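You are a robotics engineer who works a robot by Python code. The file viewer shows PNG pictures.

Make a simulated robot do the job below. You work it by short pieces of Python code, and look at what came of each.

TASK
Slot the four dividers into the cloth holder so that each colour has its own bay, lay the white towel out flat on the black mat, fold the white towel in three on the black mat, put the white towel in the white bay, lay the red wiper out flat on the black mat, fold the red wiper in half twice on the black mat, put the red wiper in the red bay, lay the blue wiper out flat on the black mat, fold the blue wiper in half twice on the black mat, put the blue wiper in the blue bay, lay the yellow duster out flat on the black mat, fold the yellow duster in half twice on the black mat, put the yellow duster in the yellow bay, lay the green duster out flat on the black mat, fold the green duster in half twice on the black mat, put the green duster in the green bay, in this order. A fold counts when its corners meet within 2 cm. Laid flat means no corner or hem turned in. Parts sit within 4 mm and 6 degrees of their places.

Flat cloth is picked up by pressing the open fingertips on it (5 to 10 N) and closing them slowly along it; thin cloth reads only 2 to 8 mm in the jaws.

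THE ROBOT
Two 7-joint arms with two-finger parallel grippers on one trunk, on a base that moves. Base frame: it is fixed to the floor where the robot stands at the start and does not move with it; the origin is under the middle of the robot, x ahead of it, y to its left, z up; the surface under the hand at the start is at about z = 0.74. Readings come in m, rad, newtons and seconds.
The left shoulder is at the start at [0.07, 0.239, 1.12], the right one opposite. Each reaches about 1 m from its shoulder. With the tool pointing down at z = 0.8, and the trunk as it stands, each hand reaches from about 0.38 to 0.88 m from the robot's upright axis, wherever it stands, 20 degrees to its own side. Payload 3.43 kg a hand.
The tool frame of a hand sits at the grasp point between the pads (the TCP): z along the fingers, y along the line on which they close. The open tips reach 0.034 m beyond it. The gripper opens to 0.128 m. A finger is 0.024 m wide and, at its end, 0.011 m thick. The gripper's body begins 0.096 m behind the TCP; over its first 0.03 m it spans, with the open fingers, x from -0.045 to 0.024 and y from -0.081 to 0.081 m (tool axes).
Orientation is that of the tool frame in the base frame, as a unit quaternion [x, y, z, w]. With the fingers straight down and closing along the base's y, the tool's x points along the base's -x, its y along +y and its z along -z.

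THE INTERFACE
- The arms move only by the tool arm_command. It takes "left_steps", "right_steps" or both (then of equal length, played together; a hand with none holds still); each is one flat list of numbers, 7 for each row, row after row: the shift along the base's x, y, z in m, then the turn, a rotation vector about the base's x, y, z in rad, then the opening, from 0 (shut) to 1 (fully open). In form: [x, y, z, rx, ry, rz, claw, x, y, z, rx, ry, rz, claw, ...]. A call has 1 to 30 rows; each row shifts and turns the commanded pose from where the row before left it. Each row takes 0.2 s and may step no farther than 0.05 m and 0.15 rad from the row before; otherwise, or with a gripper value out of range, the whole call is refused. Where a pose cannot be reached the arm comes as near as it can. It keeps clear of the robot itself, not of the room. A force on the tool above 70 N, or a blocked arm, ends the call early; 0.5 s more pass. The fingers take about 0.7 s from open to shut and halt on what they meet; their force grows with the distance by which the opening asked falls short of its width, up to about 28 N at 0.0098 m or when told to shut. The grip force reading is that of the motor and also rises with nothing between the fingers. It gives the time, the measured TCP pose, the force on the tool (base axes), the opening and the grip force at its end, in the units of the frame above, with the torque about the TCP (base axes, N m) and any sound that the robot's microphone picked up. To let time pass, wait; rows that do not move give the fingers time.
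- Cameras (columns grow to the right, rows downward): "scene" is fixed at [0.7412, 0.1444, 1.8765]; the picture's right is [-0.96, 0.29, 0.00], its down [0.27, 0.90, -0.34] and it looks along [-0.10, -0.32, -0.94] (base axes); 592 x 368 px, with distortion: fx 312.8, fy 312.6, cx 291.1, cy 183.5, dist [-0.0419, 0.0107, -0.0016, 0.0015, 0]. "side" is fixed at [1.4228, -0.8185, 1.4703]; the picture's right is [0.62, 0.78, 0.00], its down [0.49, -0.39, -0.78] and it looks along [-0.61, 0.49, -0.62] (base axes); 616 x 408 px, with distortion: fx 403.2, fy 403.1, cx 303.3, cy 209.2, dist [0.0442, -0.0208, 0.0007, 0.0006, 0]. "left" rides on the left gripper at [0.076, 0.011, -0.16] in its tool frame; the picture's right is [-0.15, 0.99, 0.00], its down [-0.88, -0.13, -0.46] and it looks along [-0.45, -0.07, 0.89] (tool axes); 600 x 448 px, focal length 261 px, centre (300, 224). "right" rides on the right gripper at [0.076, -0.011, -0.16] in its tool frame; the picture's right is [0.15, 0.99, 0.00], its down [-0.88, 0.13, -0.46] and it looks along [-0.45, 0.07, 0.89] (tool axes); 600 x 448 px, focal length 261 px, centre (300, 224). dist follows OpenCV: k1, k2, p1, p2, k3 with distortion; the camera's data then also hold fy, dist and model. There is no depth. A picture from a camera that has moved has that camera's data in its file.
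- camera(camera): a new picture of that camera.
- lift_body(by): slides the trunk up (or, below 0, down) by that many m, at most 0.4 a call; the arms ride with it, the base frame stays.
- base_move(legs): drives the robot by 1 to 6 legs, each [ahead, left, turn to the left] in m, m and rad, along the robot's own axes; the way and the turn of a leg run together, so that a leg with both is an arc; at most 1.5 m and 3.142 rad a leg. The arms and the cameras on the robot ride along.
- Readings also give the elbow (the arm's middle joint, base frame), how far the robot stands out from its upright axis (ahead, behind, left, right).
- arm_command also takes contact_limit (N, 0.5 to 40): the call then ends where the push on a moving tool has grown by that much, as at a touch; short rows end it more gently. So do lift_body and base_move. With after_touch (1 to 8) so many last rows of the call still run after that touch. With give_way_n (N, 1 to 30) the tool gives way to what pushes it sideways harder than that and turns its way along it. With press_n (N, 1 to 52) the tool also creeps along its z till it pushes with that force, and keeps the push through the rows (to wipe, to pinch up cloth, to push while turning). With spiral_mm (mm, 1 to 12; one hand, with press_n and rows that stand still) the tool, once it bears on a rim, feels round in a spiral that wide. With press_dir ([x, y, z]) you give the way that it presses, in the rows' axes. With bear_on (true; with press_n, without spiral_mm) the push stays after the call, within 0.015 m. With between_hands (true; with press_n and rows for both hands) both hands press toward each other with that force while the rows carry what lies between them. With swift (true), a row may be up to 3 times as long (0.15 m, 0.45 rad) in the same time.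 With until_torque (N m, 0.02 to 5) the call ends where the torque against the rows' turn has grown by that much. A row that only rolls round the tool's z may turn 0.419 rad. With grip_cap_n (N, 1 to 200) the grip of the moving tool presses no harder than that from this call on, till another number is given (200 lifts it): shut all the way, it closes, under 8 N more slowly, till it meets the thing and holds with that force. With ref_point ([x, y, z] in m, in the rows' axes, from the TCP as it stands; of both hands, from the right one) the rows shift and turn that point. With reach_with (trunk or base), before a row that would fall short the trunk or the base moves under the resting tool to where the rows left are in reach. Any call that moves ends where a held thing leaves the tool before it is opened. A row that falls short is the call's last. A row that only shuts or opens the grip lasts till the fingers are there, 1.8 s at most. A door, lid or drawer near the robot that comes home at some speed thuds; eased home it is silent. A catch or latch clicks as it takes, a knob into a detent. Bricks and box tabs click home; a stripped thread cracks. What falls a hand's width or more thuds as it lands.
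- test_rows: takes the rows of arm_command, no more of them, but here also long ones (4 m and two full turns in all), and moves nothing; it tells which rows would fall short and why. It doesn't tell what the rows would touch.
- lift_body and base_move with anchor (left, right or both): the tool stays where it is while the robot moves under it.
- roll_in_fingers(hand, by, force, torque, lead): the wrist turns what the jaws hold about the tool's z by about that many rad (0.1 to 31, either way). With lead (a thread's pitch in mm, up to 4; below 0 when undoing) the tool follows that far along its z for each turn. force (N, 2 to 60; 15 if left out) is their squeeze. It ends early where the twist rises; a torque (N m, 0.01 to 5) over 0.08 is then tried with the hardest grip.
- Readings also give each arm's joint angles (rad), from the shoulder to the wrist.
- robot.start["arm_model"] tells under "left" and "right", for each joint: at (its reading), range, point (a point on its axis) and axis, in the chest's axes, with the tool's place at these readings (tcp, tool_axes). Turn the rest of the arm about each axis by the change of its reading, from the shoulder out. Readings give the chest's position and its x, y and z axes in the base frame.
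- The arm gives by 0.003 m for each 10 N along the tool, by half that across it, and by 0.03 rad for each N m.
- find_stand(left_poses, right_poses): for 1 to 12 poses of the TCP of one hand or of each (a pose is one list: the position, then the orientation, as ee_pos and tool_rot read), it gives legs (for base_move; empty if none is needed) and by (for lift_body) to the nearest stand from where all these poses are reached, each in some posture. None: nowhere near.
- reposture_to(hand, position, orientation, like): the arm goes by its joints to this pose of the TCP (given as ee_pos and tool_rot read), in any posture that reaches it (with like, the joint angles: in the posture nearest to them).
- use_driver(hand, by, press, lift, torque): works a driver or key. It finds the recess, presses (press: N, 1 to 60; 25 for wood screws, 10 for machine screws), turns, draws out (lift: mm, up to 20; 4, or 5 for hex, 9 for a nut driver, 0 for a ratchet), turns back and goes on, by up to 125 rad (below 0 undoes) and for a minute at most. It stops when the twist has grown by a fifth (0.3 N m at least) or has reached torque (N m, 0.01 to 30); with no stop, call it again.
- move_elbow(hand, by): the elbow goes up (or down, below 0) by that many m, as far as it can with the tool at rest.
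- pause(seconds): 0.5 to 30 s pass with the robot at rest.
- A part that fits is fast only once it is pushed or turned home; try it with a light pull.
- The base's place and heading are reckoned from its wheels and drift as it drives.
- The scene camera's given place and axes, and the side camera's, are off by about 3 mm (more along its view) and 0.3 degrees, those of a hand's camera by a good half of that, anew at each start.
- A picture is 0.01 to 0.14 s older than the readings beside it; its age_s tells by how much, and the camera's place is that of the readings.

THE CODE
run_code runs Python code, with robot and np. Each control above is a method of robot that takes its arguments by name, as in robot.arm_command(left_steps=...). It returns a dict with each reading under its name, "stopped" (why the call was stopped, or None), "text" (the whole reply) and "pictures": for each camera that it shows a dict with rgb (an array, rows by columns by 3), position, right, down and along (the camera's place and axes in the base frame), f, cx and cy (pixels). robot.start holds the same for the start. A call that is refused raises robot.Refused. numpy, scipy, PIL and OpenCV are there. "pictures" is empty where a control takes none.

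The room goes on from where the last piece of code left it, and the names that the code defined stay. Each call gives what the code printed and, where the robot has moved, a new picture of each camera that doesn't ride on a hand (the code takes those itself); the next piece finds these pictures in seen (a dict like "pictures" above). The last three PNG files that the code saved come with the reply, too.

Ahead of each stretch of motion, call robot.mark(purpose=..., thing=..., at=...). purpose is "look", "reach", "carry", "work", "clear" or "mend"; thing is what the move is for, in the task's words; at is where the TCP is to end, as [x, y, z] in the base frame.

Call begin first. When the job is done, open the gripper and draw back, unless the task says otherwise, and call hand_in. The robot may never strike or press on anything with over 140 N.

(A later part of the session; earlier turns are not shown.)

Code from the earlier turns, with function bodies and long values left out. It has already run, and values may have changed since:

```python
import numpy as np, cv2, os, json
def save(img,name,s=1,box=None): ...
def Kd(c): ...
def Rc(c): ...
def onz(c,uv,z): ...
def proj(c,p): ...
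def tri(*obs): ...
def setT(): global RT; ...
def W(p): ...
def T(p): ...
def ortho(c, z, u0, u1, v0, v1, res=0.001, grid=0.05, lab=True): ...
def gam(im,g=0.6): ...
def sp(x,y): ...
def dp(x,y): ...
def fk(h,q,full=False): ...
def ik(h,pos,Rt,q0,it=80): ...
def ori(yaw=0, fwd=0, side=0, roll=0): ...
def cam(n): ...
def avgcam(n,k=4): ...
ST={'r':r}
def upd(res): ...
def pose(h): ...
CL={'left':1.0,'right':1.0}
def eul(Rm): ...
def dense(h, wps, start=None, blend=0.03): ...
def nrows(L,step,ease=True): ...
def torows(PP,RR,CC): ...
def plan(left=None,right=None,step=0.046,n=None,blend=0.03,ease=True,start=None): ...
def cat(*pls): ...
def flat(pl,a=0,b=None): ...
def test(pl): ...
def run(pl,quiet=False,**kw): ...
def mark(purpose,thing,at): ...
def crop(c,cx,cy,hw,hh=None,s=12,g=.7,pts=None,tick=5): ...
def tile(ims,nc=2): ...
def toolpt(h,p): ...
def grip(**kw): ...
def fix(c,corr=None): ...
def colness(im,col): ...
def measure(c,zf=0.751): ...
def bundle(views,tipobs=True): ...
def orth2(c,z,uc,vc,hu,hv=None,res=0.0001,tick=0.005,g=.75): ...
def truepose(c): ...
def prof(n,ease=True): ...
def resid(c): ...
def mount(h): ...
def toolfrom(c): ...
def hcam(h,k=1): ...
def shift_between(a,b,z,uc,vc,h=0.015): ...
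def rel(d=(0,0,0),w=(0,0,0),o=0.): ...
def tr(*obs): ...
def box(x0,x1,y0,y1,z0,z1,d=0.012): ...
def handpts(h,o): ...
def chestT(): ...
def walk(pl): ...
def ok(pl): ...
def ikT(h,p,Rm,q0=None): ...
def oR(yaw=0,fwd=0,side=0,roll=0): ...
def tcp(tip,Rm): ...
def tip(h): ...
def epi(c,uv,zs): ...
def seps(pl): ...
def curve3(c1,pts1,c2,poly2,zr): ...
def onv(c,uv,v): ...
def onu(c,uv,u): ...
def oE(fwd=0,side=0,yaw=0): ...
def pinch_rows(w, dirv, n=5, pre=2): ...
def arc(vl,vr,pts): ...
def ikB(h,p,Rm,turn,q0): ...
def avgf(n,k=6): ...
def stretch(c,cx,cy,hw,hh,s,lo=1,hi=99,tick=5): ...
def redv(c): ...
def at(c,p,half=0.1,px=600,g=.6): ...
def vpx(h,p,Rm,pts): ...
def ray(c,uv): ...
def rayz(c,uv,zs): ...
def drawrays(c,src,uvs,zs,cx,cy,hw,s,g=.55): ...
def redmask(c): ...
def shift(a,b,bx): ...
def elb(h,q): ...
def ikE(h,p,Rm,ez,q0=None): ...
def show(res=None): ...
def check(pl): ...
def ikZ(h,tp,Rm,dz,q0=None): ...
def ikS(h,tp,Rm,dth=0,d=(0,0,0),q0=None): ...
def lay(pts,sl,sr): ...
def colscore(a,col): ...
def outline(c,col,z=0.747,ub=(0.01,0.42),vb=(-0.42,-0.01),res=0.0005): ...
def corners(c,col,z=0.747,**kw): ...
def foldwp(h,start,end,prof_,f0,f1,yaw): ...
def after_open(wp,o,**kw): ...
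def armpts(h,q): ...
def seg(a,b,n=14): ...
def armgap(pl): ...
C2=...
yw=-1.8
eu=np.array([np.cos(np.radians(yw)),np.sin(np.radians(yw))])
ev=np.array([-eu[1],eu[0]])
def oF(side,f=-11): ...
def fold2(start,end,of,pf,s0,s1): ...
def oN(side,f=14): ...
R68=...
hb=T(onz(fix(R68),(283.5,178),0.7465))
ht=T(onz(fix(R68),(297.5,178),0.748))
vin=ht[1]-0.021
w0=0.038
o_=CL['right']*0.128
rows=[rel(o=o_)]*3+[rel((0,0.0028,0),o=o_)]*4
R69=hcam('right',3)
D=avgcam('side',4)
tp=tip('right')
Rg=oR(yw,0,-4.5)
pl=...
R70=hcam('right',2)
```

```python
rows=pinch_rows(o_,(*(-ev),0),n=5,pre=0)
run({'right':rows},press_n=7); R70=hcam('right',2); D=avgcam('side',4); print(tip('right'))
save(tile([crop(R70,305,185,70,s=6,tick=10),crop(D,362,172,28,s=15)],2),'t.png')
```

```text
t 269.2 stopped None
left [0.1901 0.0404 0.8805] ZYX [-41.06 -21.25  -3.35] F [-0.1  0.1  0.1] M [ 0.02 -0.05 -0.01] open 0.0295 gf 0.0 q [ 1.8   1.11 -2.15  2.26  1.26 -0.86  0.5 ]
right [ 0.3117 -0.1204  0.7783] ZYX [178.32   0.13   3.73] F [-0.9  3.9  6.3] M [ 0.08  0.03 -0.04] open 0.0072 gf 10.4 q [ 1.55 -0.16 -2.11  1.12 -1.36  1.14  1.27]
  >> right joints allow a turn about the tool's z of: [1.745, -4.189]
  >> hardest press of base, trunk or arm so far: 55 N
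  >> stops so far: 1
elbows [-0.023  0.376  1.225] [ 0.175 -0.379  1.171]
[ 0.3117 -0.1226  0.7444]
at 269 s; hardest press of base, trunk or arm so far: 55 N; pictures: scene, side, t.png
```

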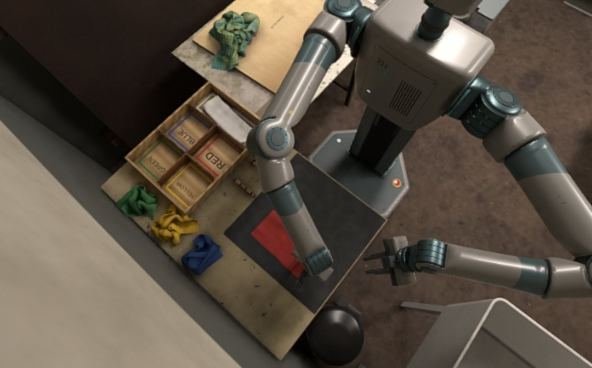

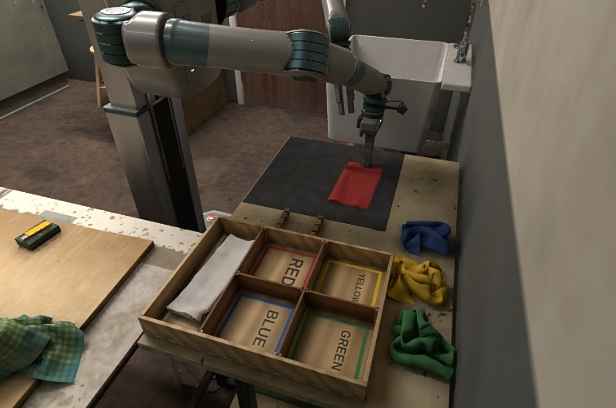

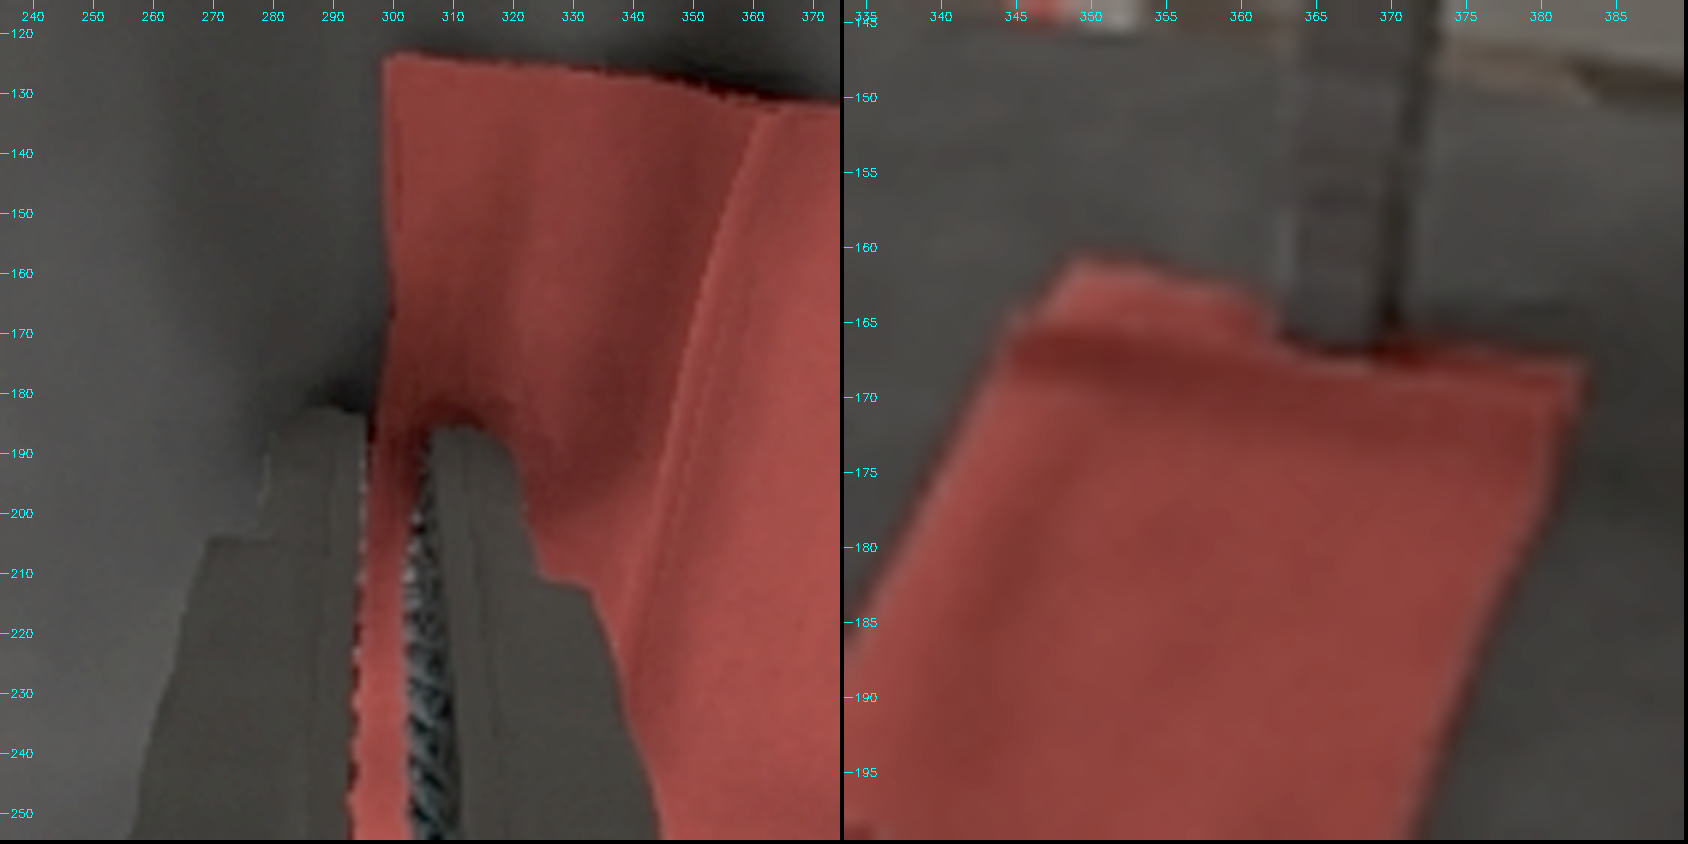

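```python
run({'right':[rel(o=0)]*5},press_n=6,quiet=True); print(ST['r']['right_opening'],ST['r']['right_gripper_force'],ST['r']['clock'])
R71=hcam('right')
tp=tip('right'); Rg=oR(yw,0,-2)
pl=plan(right=[(tcp(tp+[0,-0.004,0.026],Rg),Rg,0)],n=4)
mark('work','red wiper',tcp(tp+[0,-0.004,0.026],Rg)); run(pl)
R70=hcam('right',2); D=avgcam('side',4); L45=hcam('left',2); print(tip('right'))
save(tile([crop(R71,305,185,70,s=6,tick=10),crop(R70,305,185,70,s=6,tick=10),crop(D,362,168,28,s=15),crop(L45,290,245,42,s=10,tick=10)],2),'t.png')
```

```text
0.007 10.1 270.4
t 271.8 stopped None
left [0.1904 0.0404 0.8805] ZYX [-41.06 -21.25  -3.35] F [0.2 0.1 0.6] M [-0.01 -0.01 -0.01] open 0.0295 gf 0.0 q [ 1.8   1.11 -2.15  2.26  1.26 -0.86  0.5 ]
right [ 0.3122 -0.125   0.8019] ZYX [178.29   0.11   2.53] F [-0.3 -0.4  0.3] M [0.03 0.01 0.01] open 0.0021 gf 27.6 q [ 1.6  -0.12 -2.09  1.19 -1.36  1.14  1.29]
  >> right joints allow a turn about the tool's z of: [1.745, -4.189]
  >> hardest press of base, trunk or arm so far: 55 N
  >> stops so far: 1
elbows [-0.025  0.375  1.226] [ 0.184 -0.399  1.19 ]
[ 0.3123 -0.1265  0.7679]
at 272 s; hardest press of base, trunk or arm so far: 55 N; pictures: scene, side, t.png
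```

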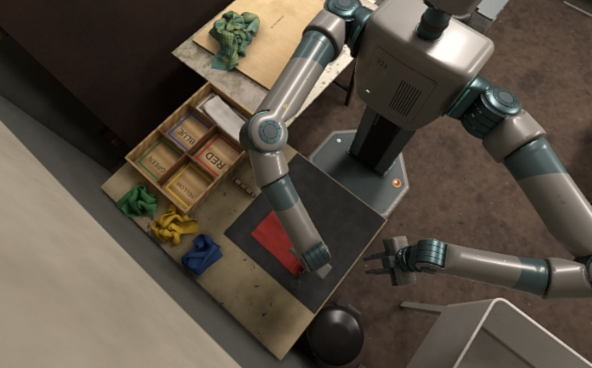

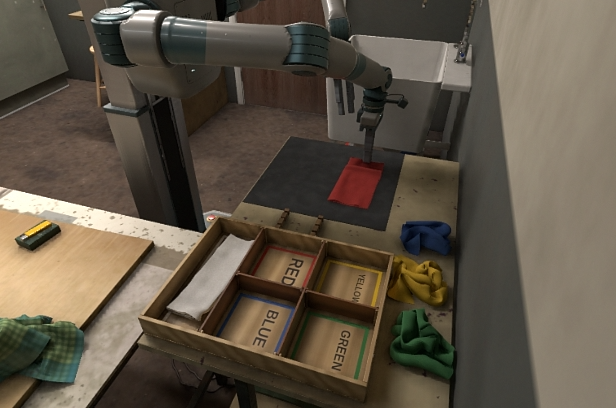

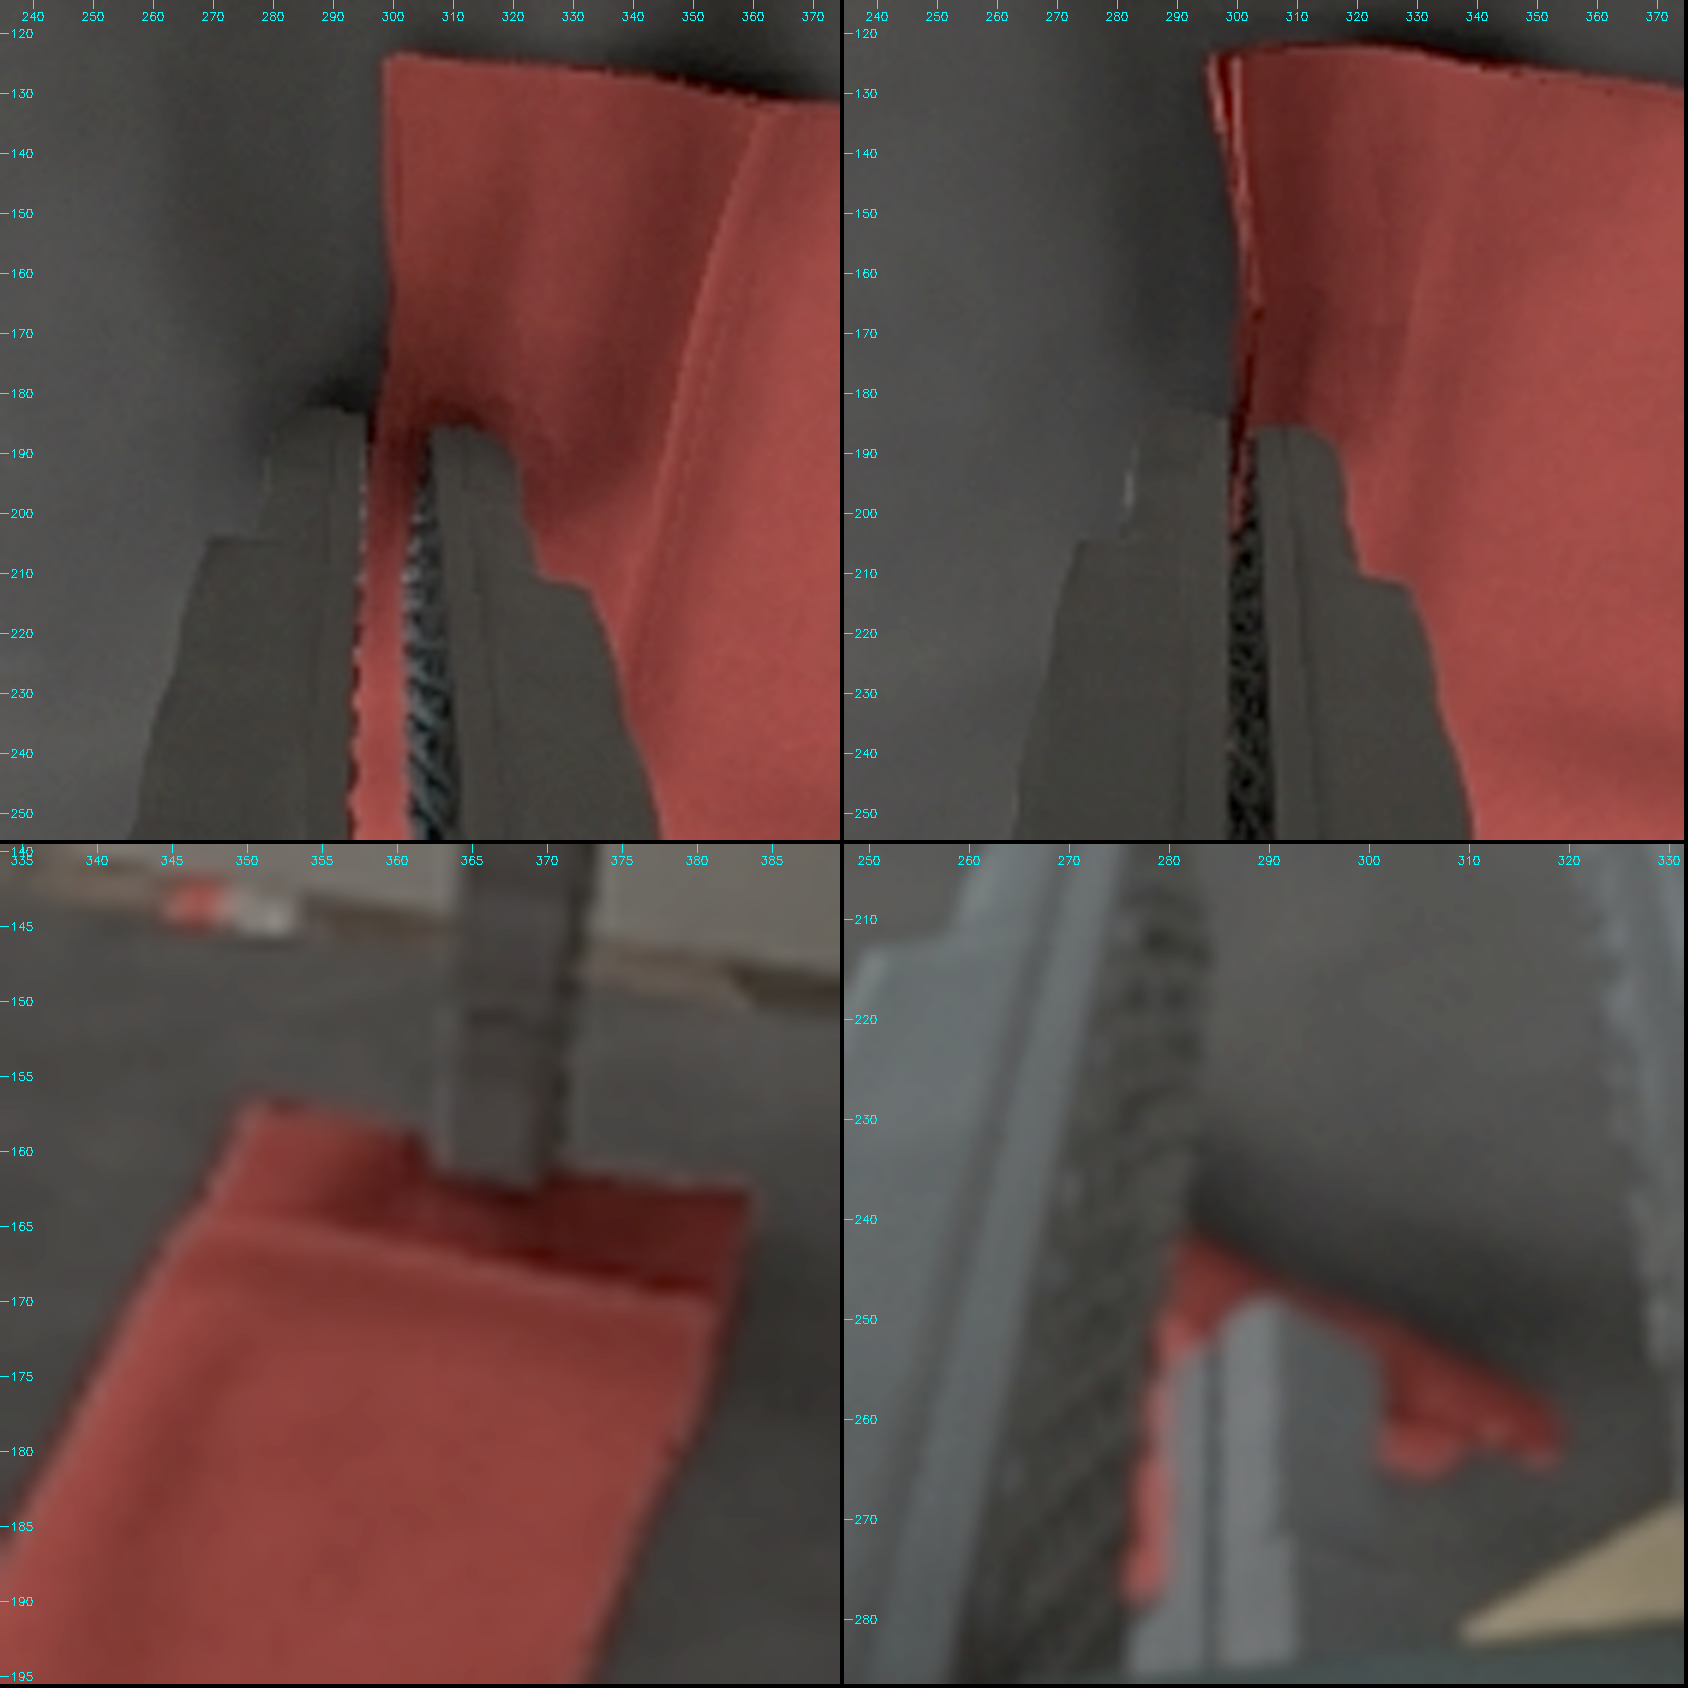

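```python
tp=tip('right'); endR=(C2['NR']+C2['FR'])/2+0.004*eu
def f2(v,z,s):
    t=(v-tp[1])/(endR[1]-tp[1]); Rm=oR(yw,0,s); return (tcp((tp[0]+(endR[0]-tp[0])*t,v,z),Rm),Rm,0)
pl=plan(right=[f2(-0.15,0.797,0),f2(-0.19,0.828,3),f2(-0.235,0.84,7),f2(-0.262,0.83,10)],step=0.024,blend=0.03)
if ok(pl):
    mark('work','red wiper',f2(-0.335,0.762,20)[0]); run(pl)
    R70=hcam('right',1); D=avgcam('side',2); L45=hcam('left',1); S=avgcam('scene',2)
    save(tile([crop(R70,300,170,84,s=5,tick=10),at(D,(0.3,-0.26,0.78),0.1,840),at(L45,(0.3,-0.26,0.78),0.1,840),at(S,(0.3,-0.26,0.78),0.1,840)],2),'t.png')
```

```text
hands apart (0.097, 0) max u {'left': 0.255, 'right': 0.413} body z {'left': 0.954, 'right': 0.894} finger z {'left': 0.843, 'right': 0.767}
 | right elbow z>=1.18 margin (0.27, 2) q [ 1.7   0.33 -2.05  1.62 -1.39  0.97  1.22]
rows 9 | every row is in reach
t 274.4 stopped None
left [0.1903 0.0406 0.8803] ZYX [-41.06 -21.25  -3.35] F [-1.2 -0.4 -0.1] M [-0.   -0.06  0.01] open 0.0295 gf 0.0 q [ 1.8   1.12 -2.15  2.26  1.26 -0.86  0.49]
right [ 0.306  -0.2691  0.8631] ZYX [177.96  -0.3   -9.98] F [-0.4  0.5  0.1] M [-0.01  0.03 -0.01] open 0.0021 gf 27.6 q [ 1.72  0.34 -2.05  1.64 -1.39  0.96  1.23]
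  >> right joints allow a turn about the tool's z of: [2.094, -4.189]
  >> hardest press of base, trunk or arm so far: 55 N
  >> stops so far: 1
elbows [-0.025  0.375  1.225] [ 0.169 -0.591  1.24 ]
at 274 s; hardest press of base, trunk or arm so far: 55 N; pictures: scene, side, t.png
```

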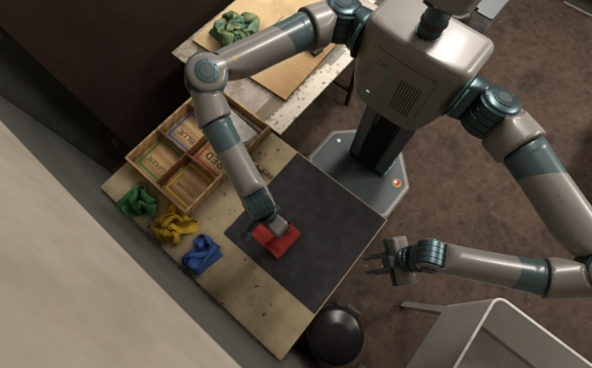

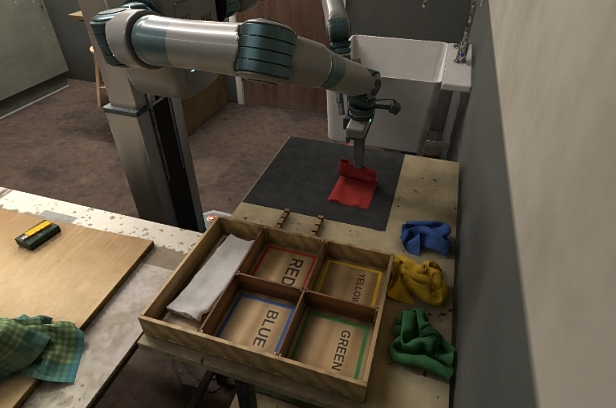

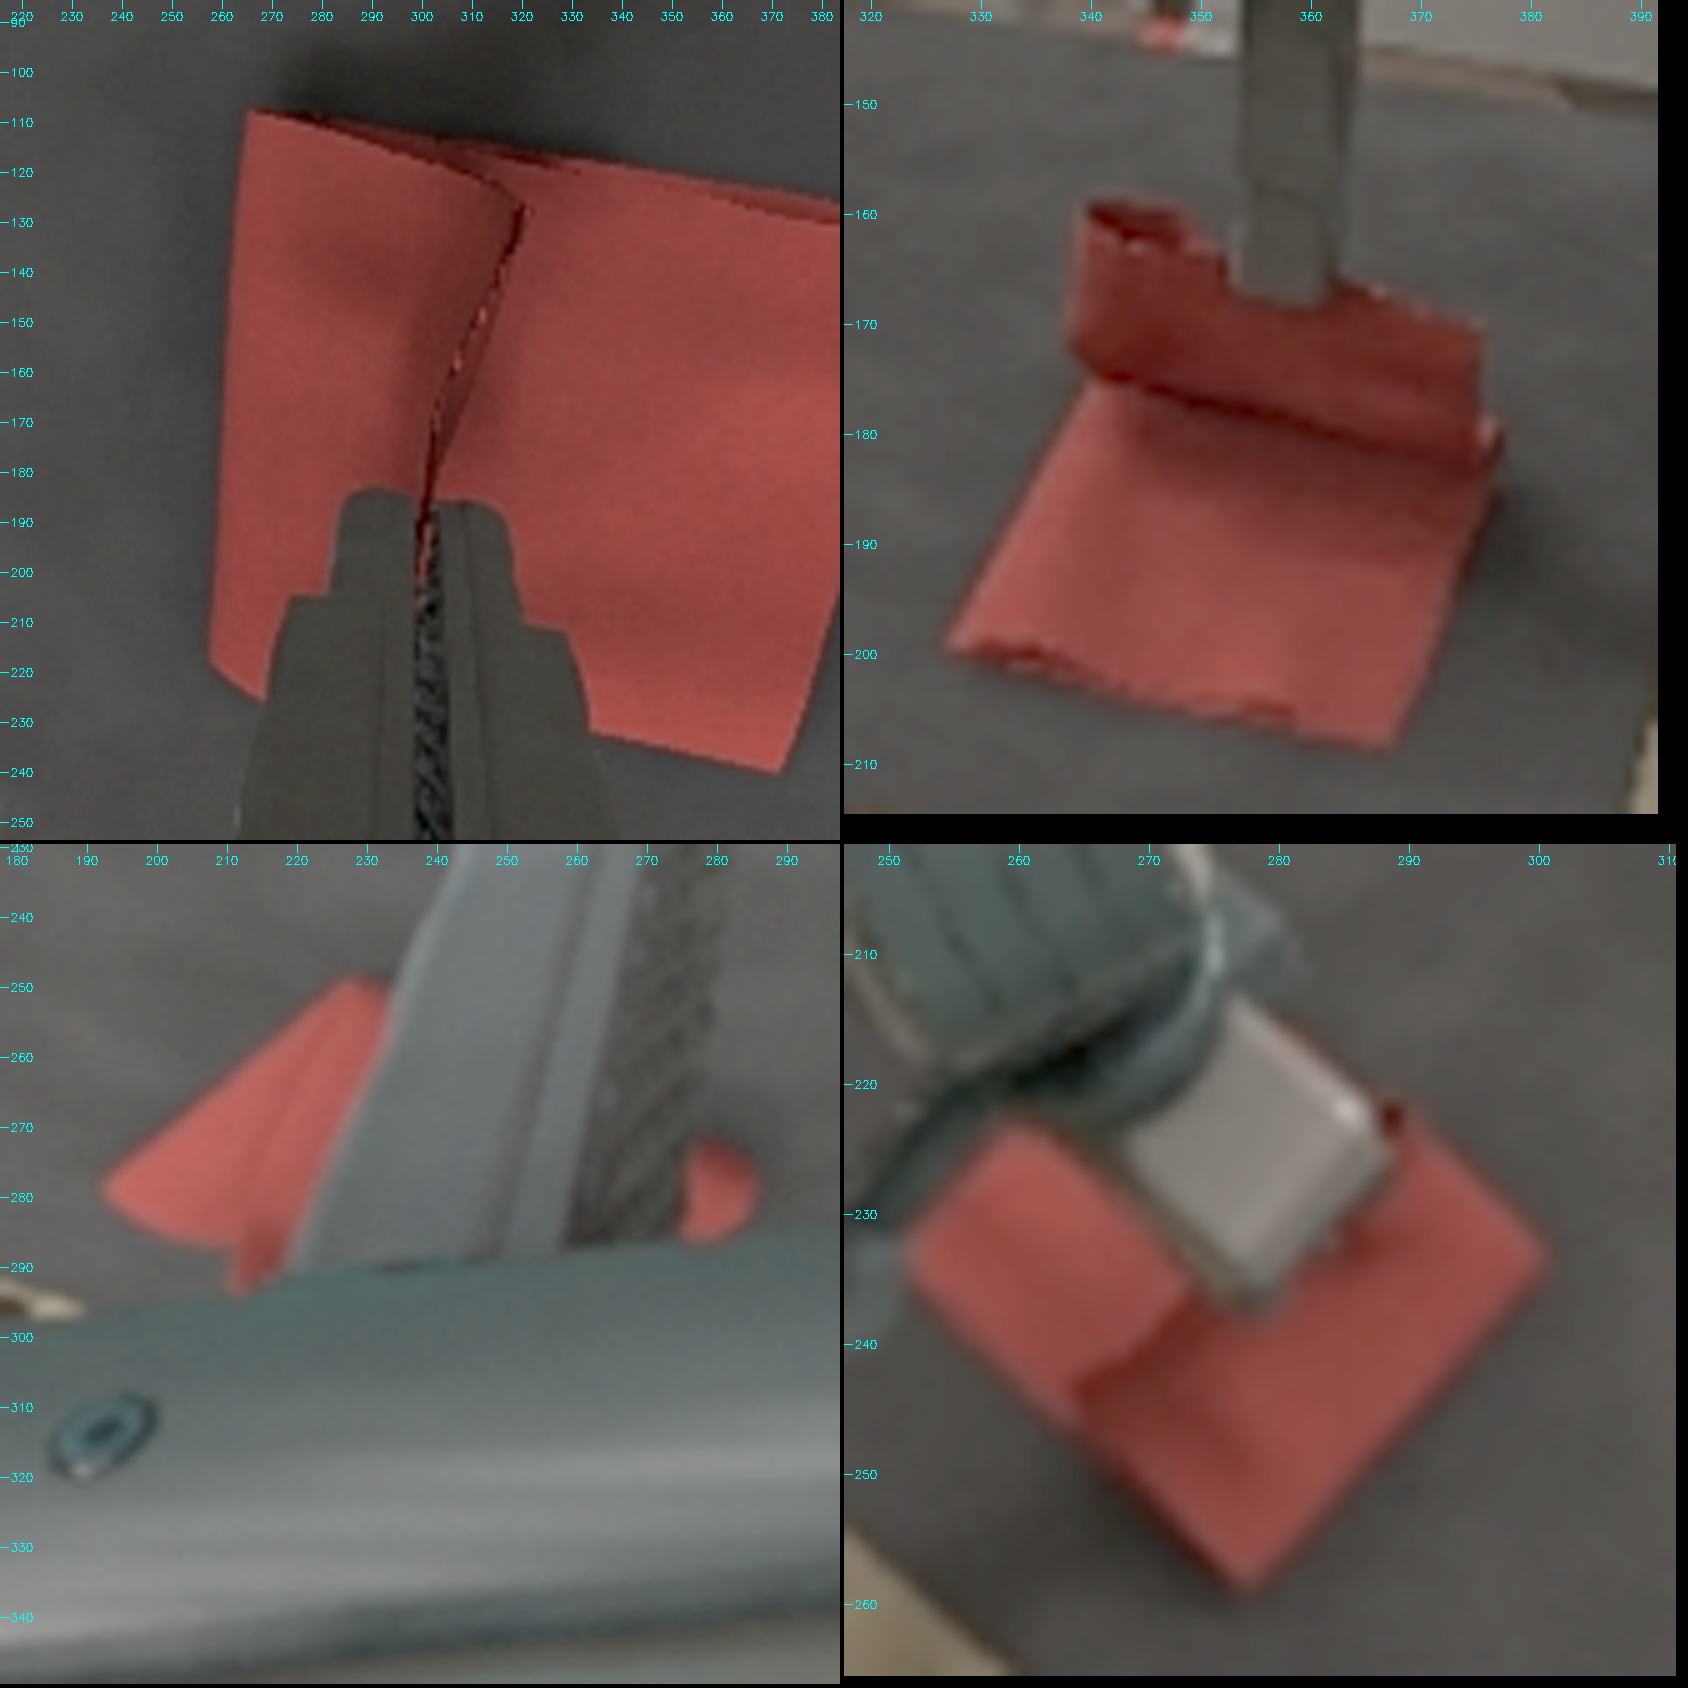

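```python
pl=plan(right=[f2(-0.30,0.80,15),f2(-0.326,0.775,19),f2(-0.3365,0.762,20)],step=0.022,blend=0.02)
if ok(pl):
    run(pl)
    R70=hcam('right',2); D=avgcam('side',3); S=avgcam('scene',3)
    save(tile([crop(R70,260,170,105,s=4,tick=10),at(D,(0.3,-0.29,0.76),0.08,840)],2),'t.png')
    save(orth2(R70,0.752,0.31,-0.29,0.08,res=0.0002,tick=0.01),'t2.png')
```

```text
hands apart (0.218, 0) max u {'left': 0.255, 'right': 0.407} body z {'left': 0.954, 'right': 0.856} finger z {'left': 0.843, 'right': 0.757}
 | right elbow z>=1.17 margin (0.51, 3) q [ 1.55  0.56 -2.05  1.64 -1.41  0.78  0.99]
rows 6 | every row is in reach
t 276.1 stopped None
left [0.1902 0.0401 0.8805] ZYX [-41.06 -21.25  -3.35] F [0.7 0.1 0.5] M [ 0.03 -0.01  0.02] open 0.0295 gf 0.0 q [ 1.8   1.12 -2.15  2.26  1.26 -0.86  0.49]
right [ 0.3045 -0.349   0.7952] ZYX [178.14   0.16 -20.05] F [-0.3  0.1  0.6] M [-0.03  0.02 -0.01] open 0.0021 gf 28.4 q [ 1.56  0.57 -2.04  1.66 -1.43  0.78  1.01]
  >> right joints allow a turn about the tool's z of: [2.269, -4.014]
  >> hardest press of base, trunk or arm so far: 55 N
  >> stops so far: 1
elbows [-0.025  0.375  1.225] [ 0.133 -0.681  1.177]
at 276 s; hardest press of base, trunk or arm so far: 55 N; pictures: scene, side, t.png, t2.png
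```

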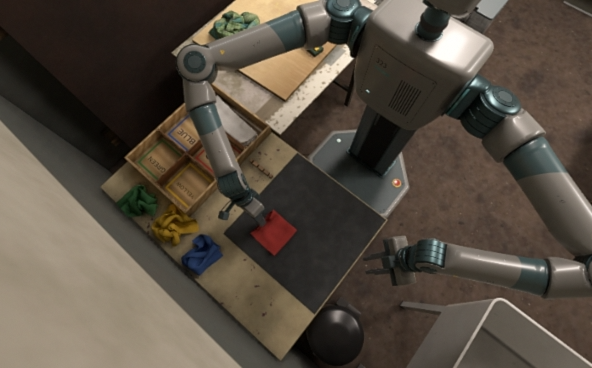

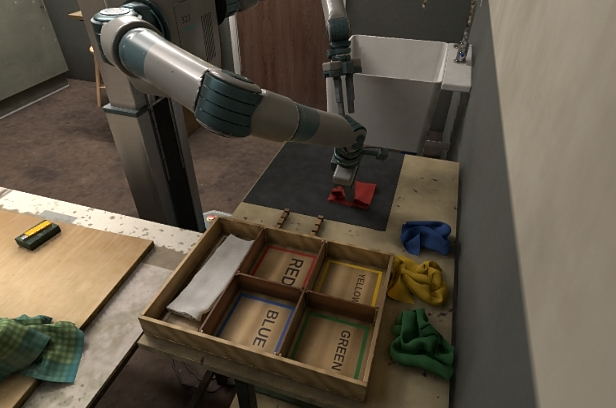

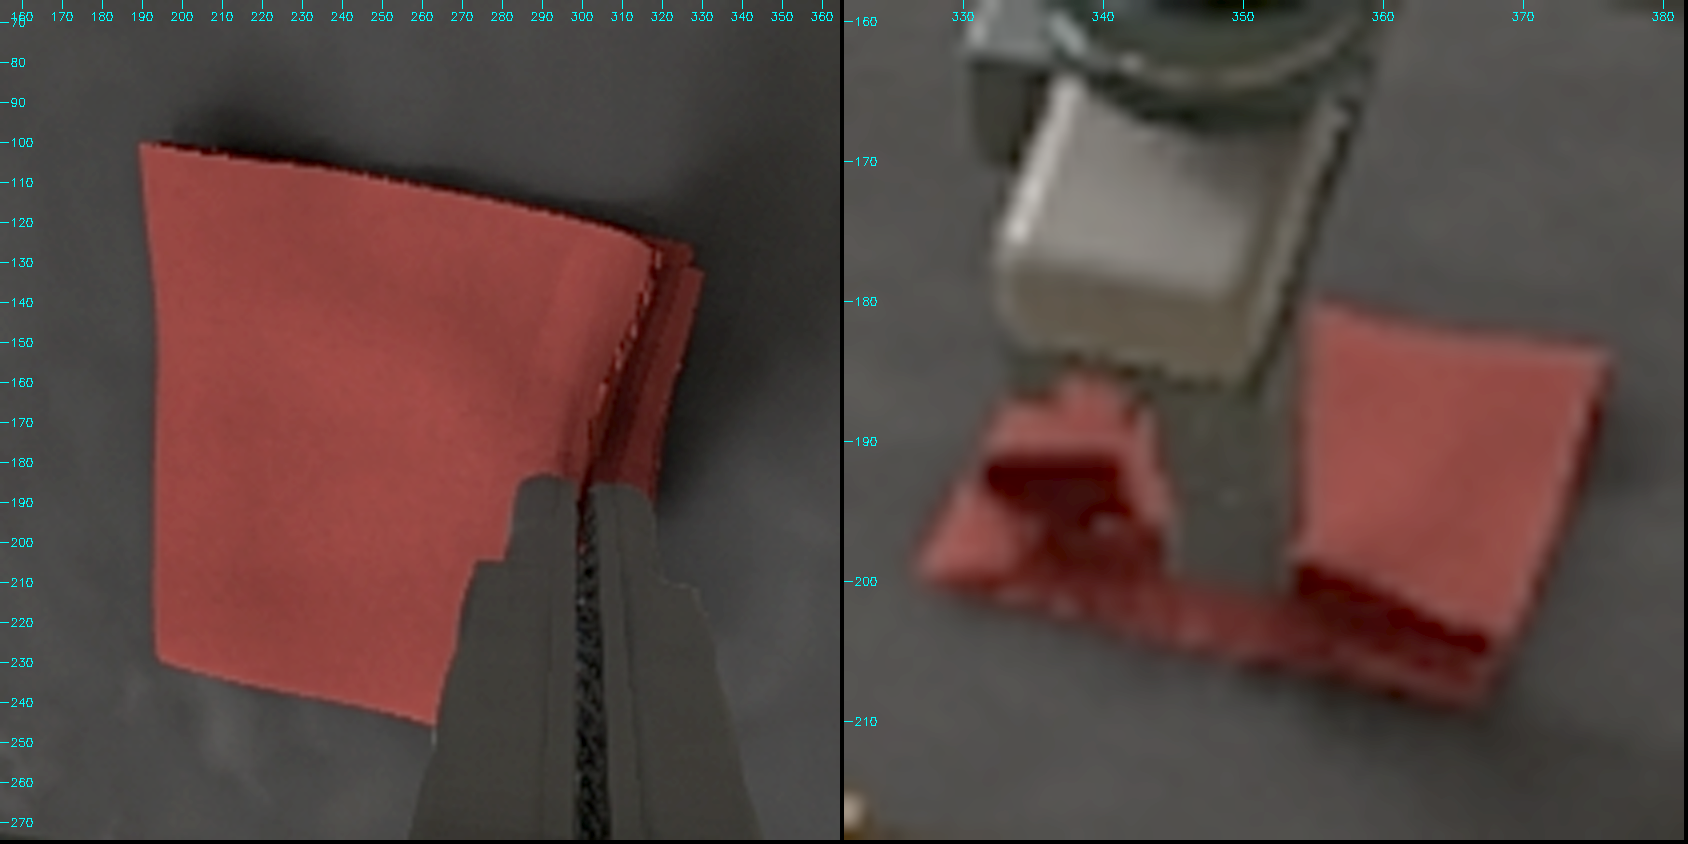

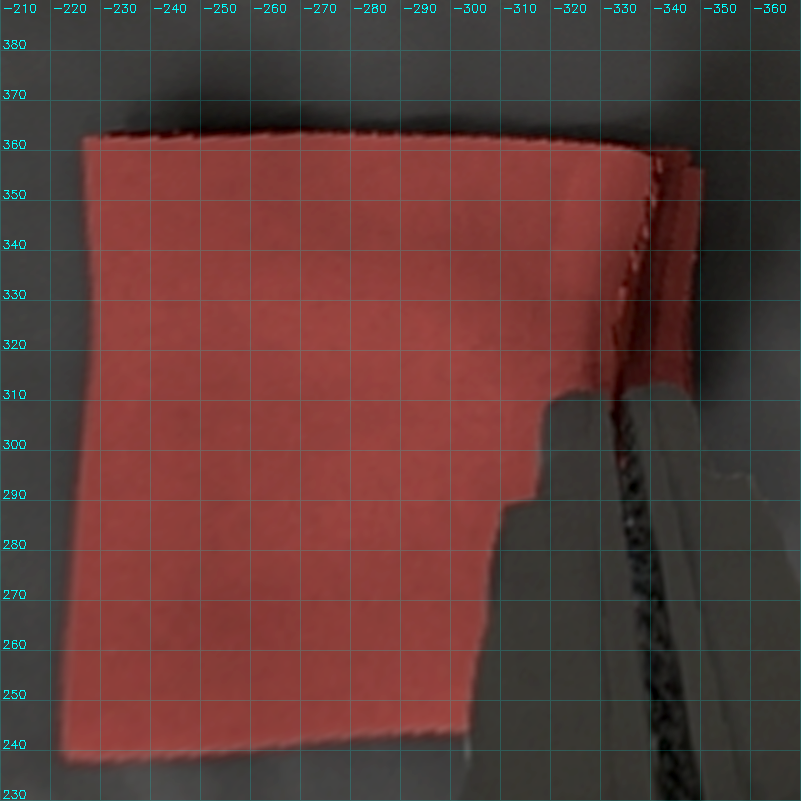

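```python
p,Rm=pose('right'); Rg=oR(yw,0,10)
wp=dict(right=[(p-0.018*Rm[:,2]+[0,-0.003,0],Rm,0.02),(tcp((0.305,-0.345,0.82),Rg),Rg,0.036)])
pl=after_open(wp,0.016,step=0.03,blend=0.015)
mark('clear','red wiper',wp['right'][-1][0]); run(pl); upd(robot.pause(seconds=0.8))
R72=hcam('right',3); D=avgcam('side',4); S=avgcam('scene',4)
save(tile([orth2(R72,0.75,0.30,-0.29,0.085,res=0.0002,tick=0.01),at(D,(0.3,-0.29,0.76),0.08,840)],2),'t.png')
```

```text
t 278.2 stopped None
left [0.1903 0.0401 0.8805] ZYX [-41.06 -21.25  -3.35] F [-0.1  0.3  0.1] M [ 0.01 -0.01 -0.03] open 0.0295 gf 0.1 q [ 1.8   1.12 -2.15  2.26  1.26 -0.86  0.49]
right [ 0.3044 -0.3491  0.8534] ZYX [178.29   0.16 -10.22] F [-0.4  0.9  0.2] M [0.04 0.04 0.  ] open 0.036 gf 0.1 q [ 1.71  0.5  -2.08  1.7  -1.42  0.95  1.14]
  >> right joints allow a turn about the tool's z of: [2.094, -4.014]
  >> hardest press of base, trunk or arm so far: 55 N
  >> stops so far: 1
elbows [-0.025  0.375  1.225] [ 0.146 -0.658  1.233]
at 279 s; hardest press of base, trunk or arm so far: 55 N; pictures: scene, side, t.png
```

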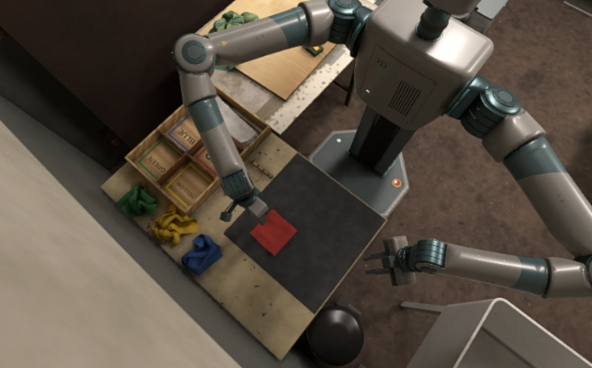

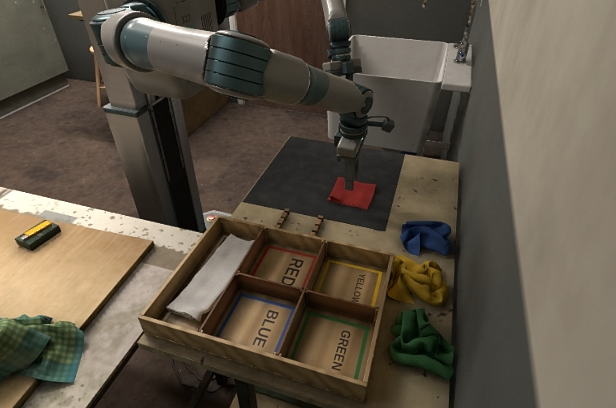

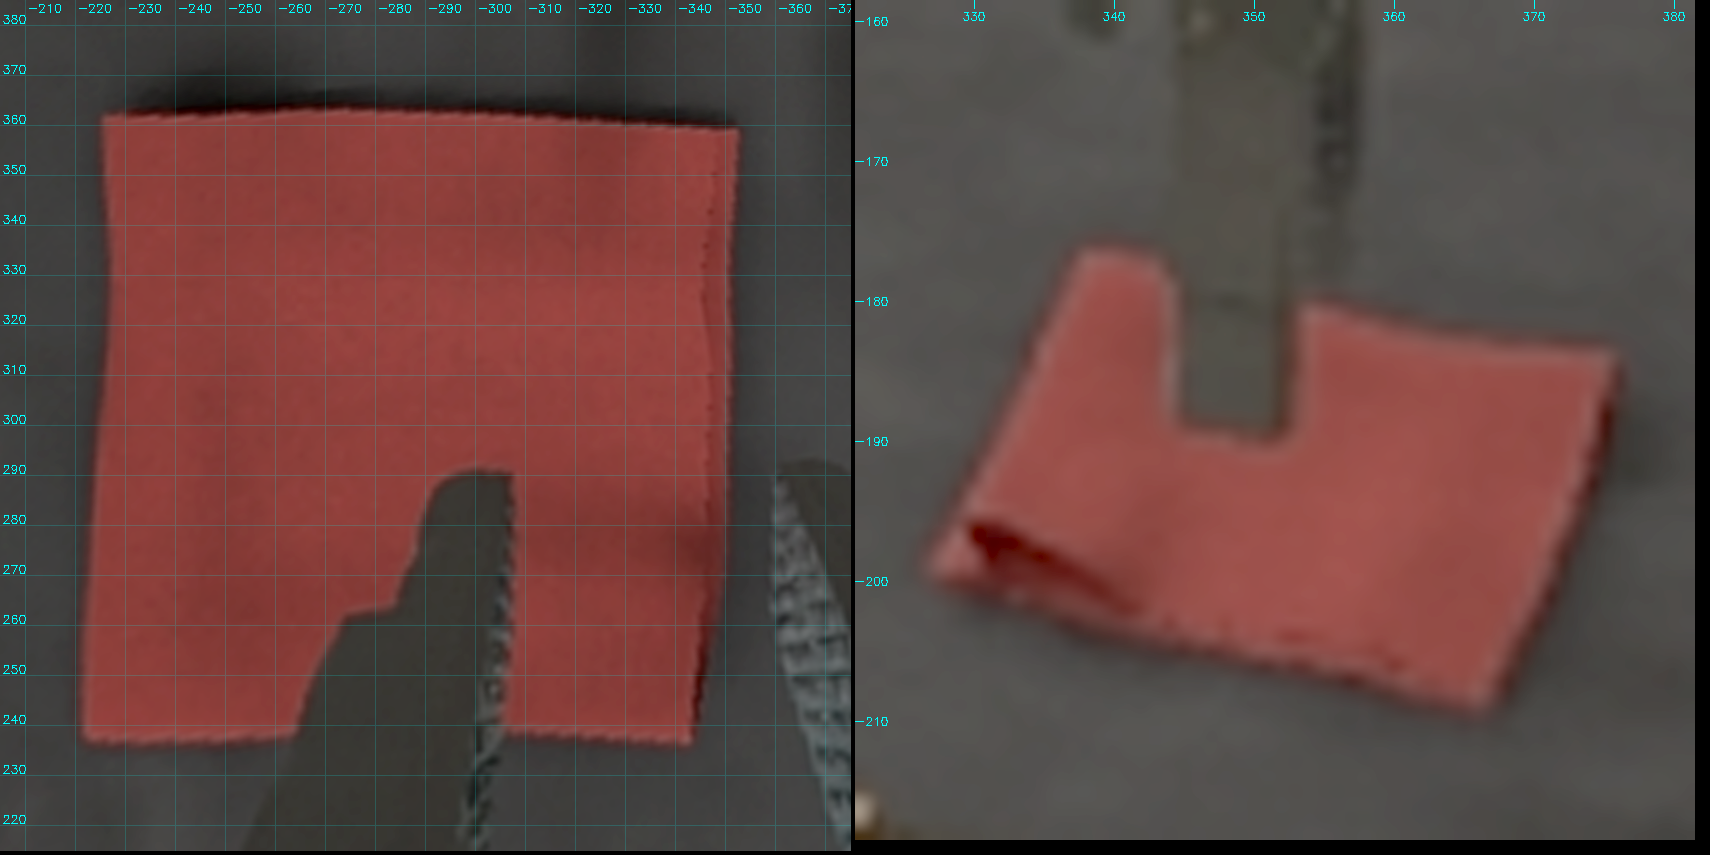

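```python
yw=-1.0; ev=np.array([np.sin(np.radians(-yw)),np.cos(np.radians(yw))])
Rg=oR(yw,0,-8); g3=np.array([0.301,-0.2375]); w0=0.034
pl=plan(right=[(tcp((0.301,-0.255,0.79),Rg),oR(yw,0,-5),w0),(tcp((*g3,0.772),Rg),Rg,w0),(tcp((*g3,0.751),Rg),Rg,w0)],step=0.035,blend=0.02)
if ok(pl):
    mark('reach','red wiper',tcp((*g3,0.746),Rg)); run(pl,quiet=True)
    run({'right':[rel(o=w0)]*3},press_n=7); R73=hcam('right'); print(tip('right'))
    save(crop(R73,305,185,70,s=6,tick=10),'t.png')
```

```text
hands apart (0.155, 6) max u {'left': 0.255, 'right': 0.403} body z {'left': 0.954, 'right': 0.868} finger z {'left': 0.843, 'right': 0.747}
 | right elbow z>=1.20 margin (0.4, 3) q [ 1.62  0.04 -2.17  1.39 -1.43  1.13  1.32]
rows 6 | every row is in reach
t 283.0 stopped None
left [0.1898 0.0403 0.8807] ZYX [-41.08 -21.24  -3.23] F [ 0.2  0.5 -0.6] M [0.02 0.01 0.03] open 0.0295 gf 0.0 q [ 1.8   1.11 -2.15  2.26  1.26 -0.86  0.5 ]
right [ 0.3017 -0.2348  0.7788] ZYX [179.18  -0.03   7.87] F [-1.3 -0.5  6.2] M [0.12 0.04 0.05] open 0.0338 gf 0.0 q [ 1.61  0.05 -2.16  1.4  -1.46  1.14  1.32]
  >> right joints allow a turn about the tool's z of: [1.745, -4.189]
  >> hardest press of base, trunk or arm so far: 55 N
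  >> stops so far: 1
elbows [-0.027  0.376  1.224] [ 0.188 -0.472  1.192]
[ 0.3016 -0.2394  0.7451]
at 283 s; hardest press of base, trunk or arm so far: 55 N; pictures: scene, side, t.png
```

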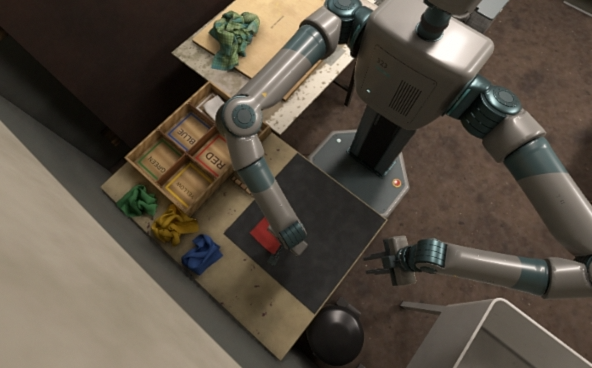

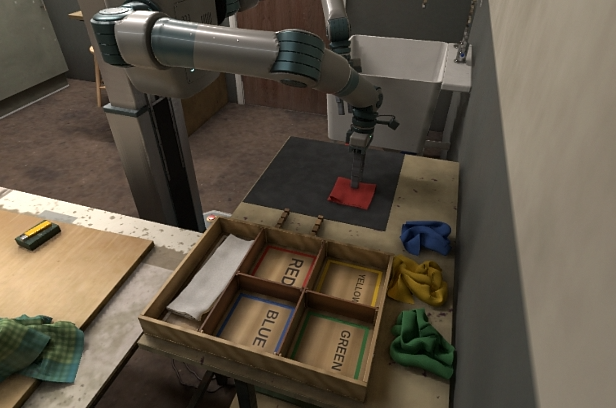

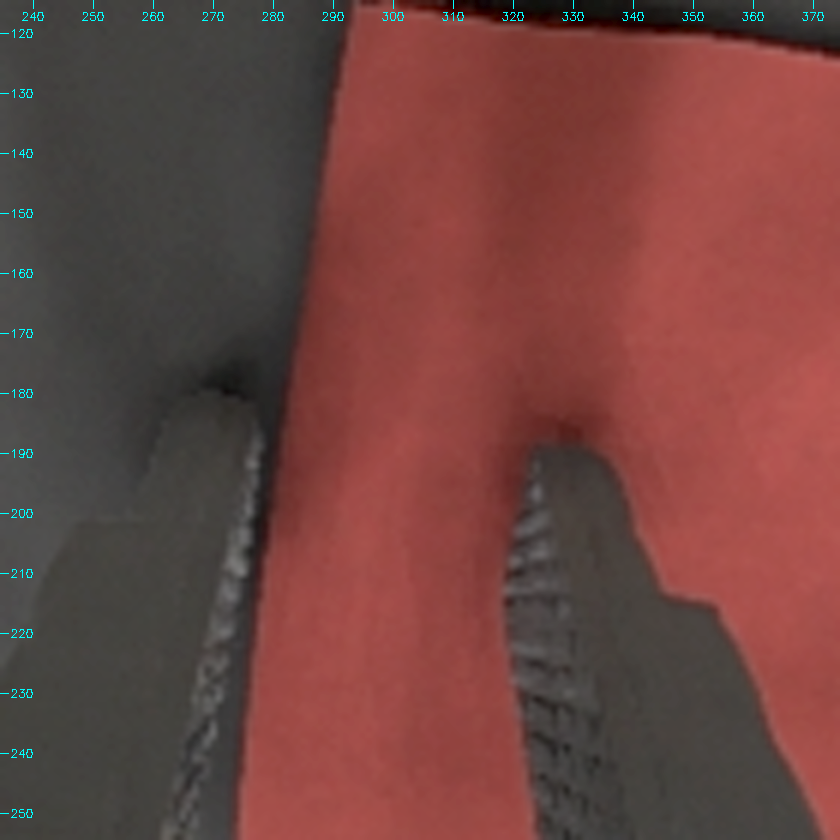

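```python
rows=[rel((0,-0.001,0),(2.5,0,0),o=w0)]+pinch_rows(w0,(*(-ev),0),n=5,pre=1)
run({'right':rows},press_n=7); R73=hcam('right')
tp=tip('right'); Rg=oR(yw,0,-3)
pl=plan(right=[(tcp(tp+[0,-0.004,0.032],Rg),Rg,0)],n=4)
mark('carry','red wiper',tcp((0.2135,-0.70,0.765),oR(0,0,10))); run(pl)
R74=hcam('right',2); D=avgcam('side',4); L45=hcam('left',2); print(tip('right'))
save(tile([crop(R73,305,185,70,s=6,tick=10),crop(R74,305,185,70,s=6,tick=10),crop(D,352,185,28,s=15),crop(L45,255,265,42,s=10,tick=10)],2),'t.png')
```

```text
t 285.9 stopped None
left [0.1901 0.0403 0.8805] ZYX [-41.06 -21.25  -3.35] F [ 0.2 -0.5 -0.3] M [-0.03  0.01 -0.01] open 0.0295 gf 0.0 q [ 1.8   1.11 -2.15  2.26  1.26 -0.86  0.5 ]
right [ 0.3018 -0.2508  0.7782] ZYX [179.28  -0.23   5.67] F [0.7 1.2 6.3] M [0.03 0.01 0.  ] open 0.0027 gf 27.8 q [ 1.61  0.11 -2.15  1.44 -1.47  1.1   1.31]
  >> right joints allow a turn about the tool's z of: [1.745, -4.189]
  >> hardest press of base, trunk or arm so far: 55 N
  >> stops so far: 1
elbows [-0.027  0.376  1.224] [ 0.187 -0.492  1.194]
t 287.1 stopped None
left [0.1903 0.0403 0.8805] ZYX [-41.06 -21.25  -3.35] F [-0.6  0.2  0.2] M [ 0.03 -0.01  0.02] open 0.0295 gf 0.2 q [ 1.8   1.11 -2.15  2.26  1.26 -0.86  0.5 ]
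right [ 0.3015 -0.2577  0.8068] ZYX [178.9    0.02   3.23] F [-0.1  0.3 -0.2] M [ 0.02 -0.    0.02] open 0.0027 gf 27.9 q [ 1.65  0.16 -2.12  1.51 -1.46  1.09  1.31]
  >> right joints allow a turn about the tool's z of: [1.745, -4.189]
  >> hardest press of base, trunk or arm so far: 55 N
  >> stops so far: 1
elbows [-0.026  0.375  1.224] [ 0.182 -0.517  1.211]
[ 0.3015 -0.2597  0.7729]
at 287 s; hardest press of base, trunk or arm so far: 55 N; pictures: scene, side, t.png
```

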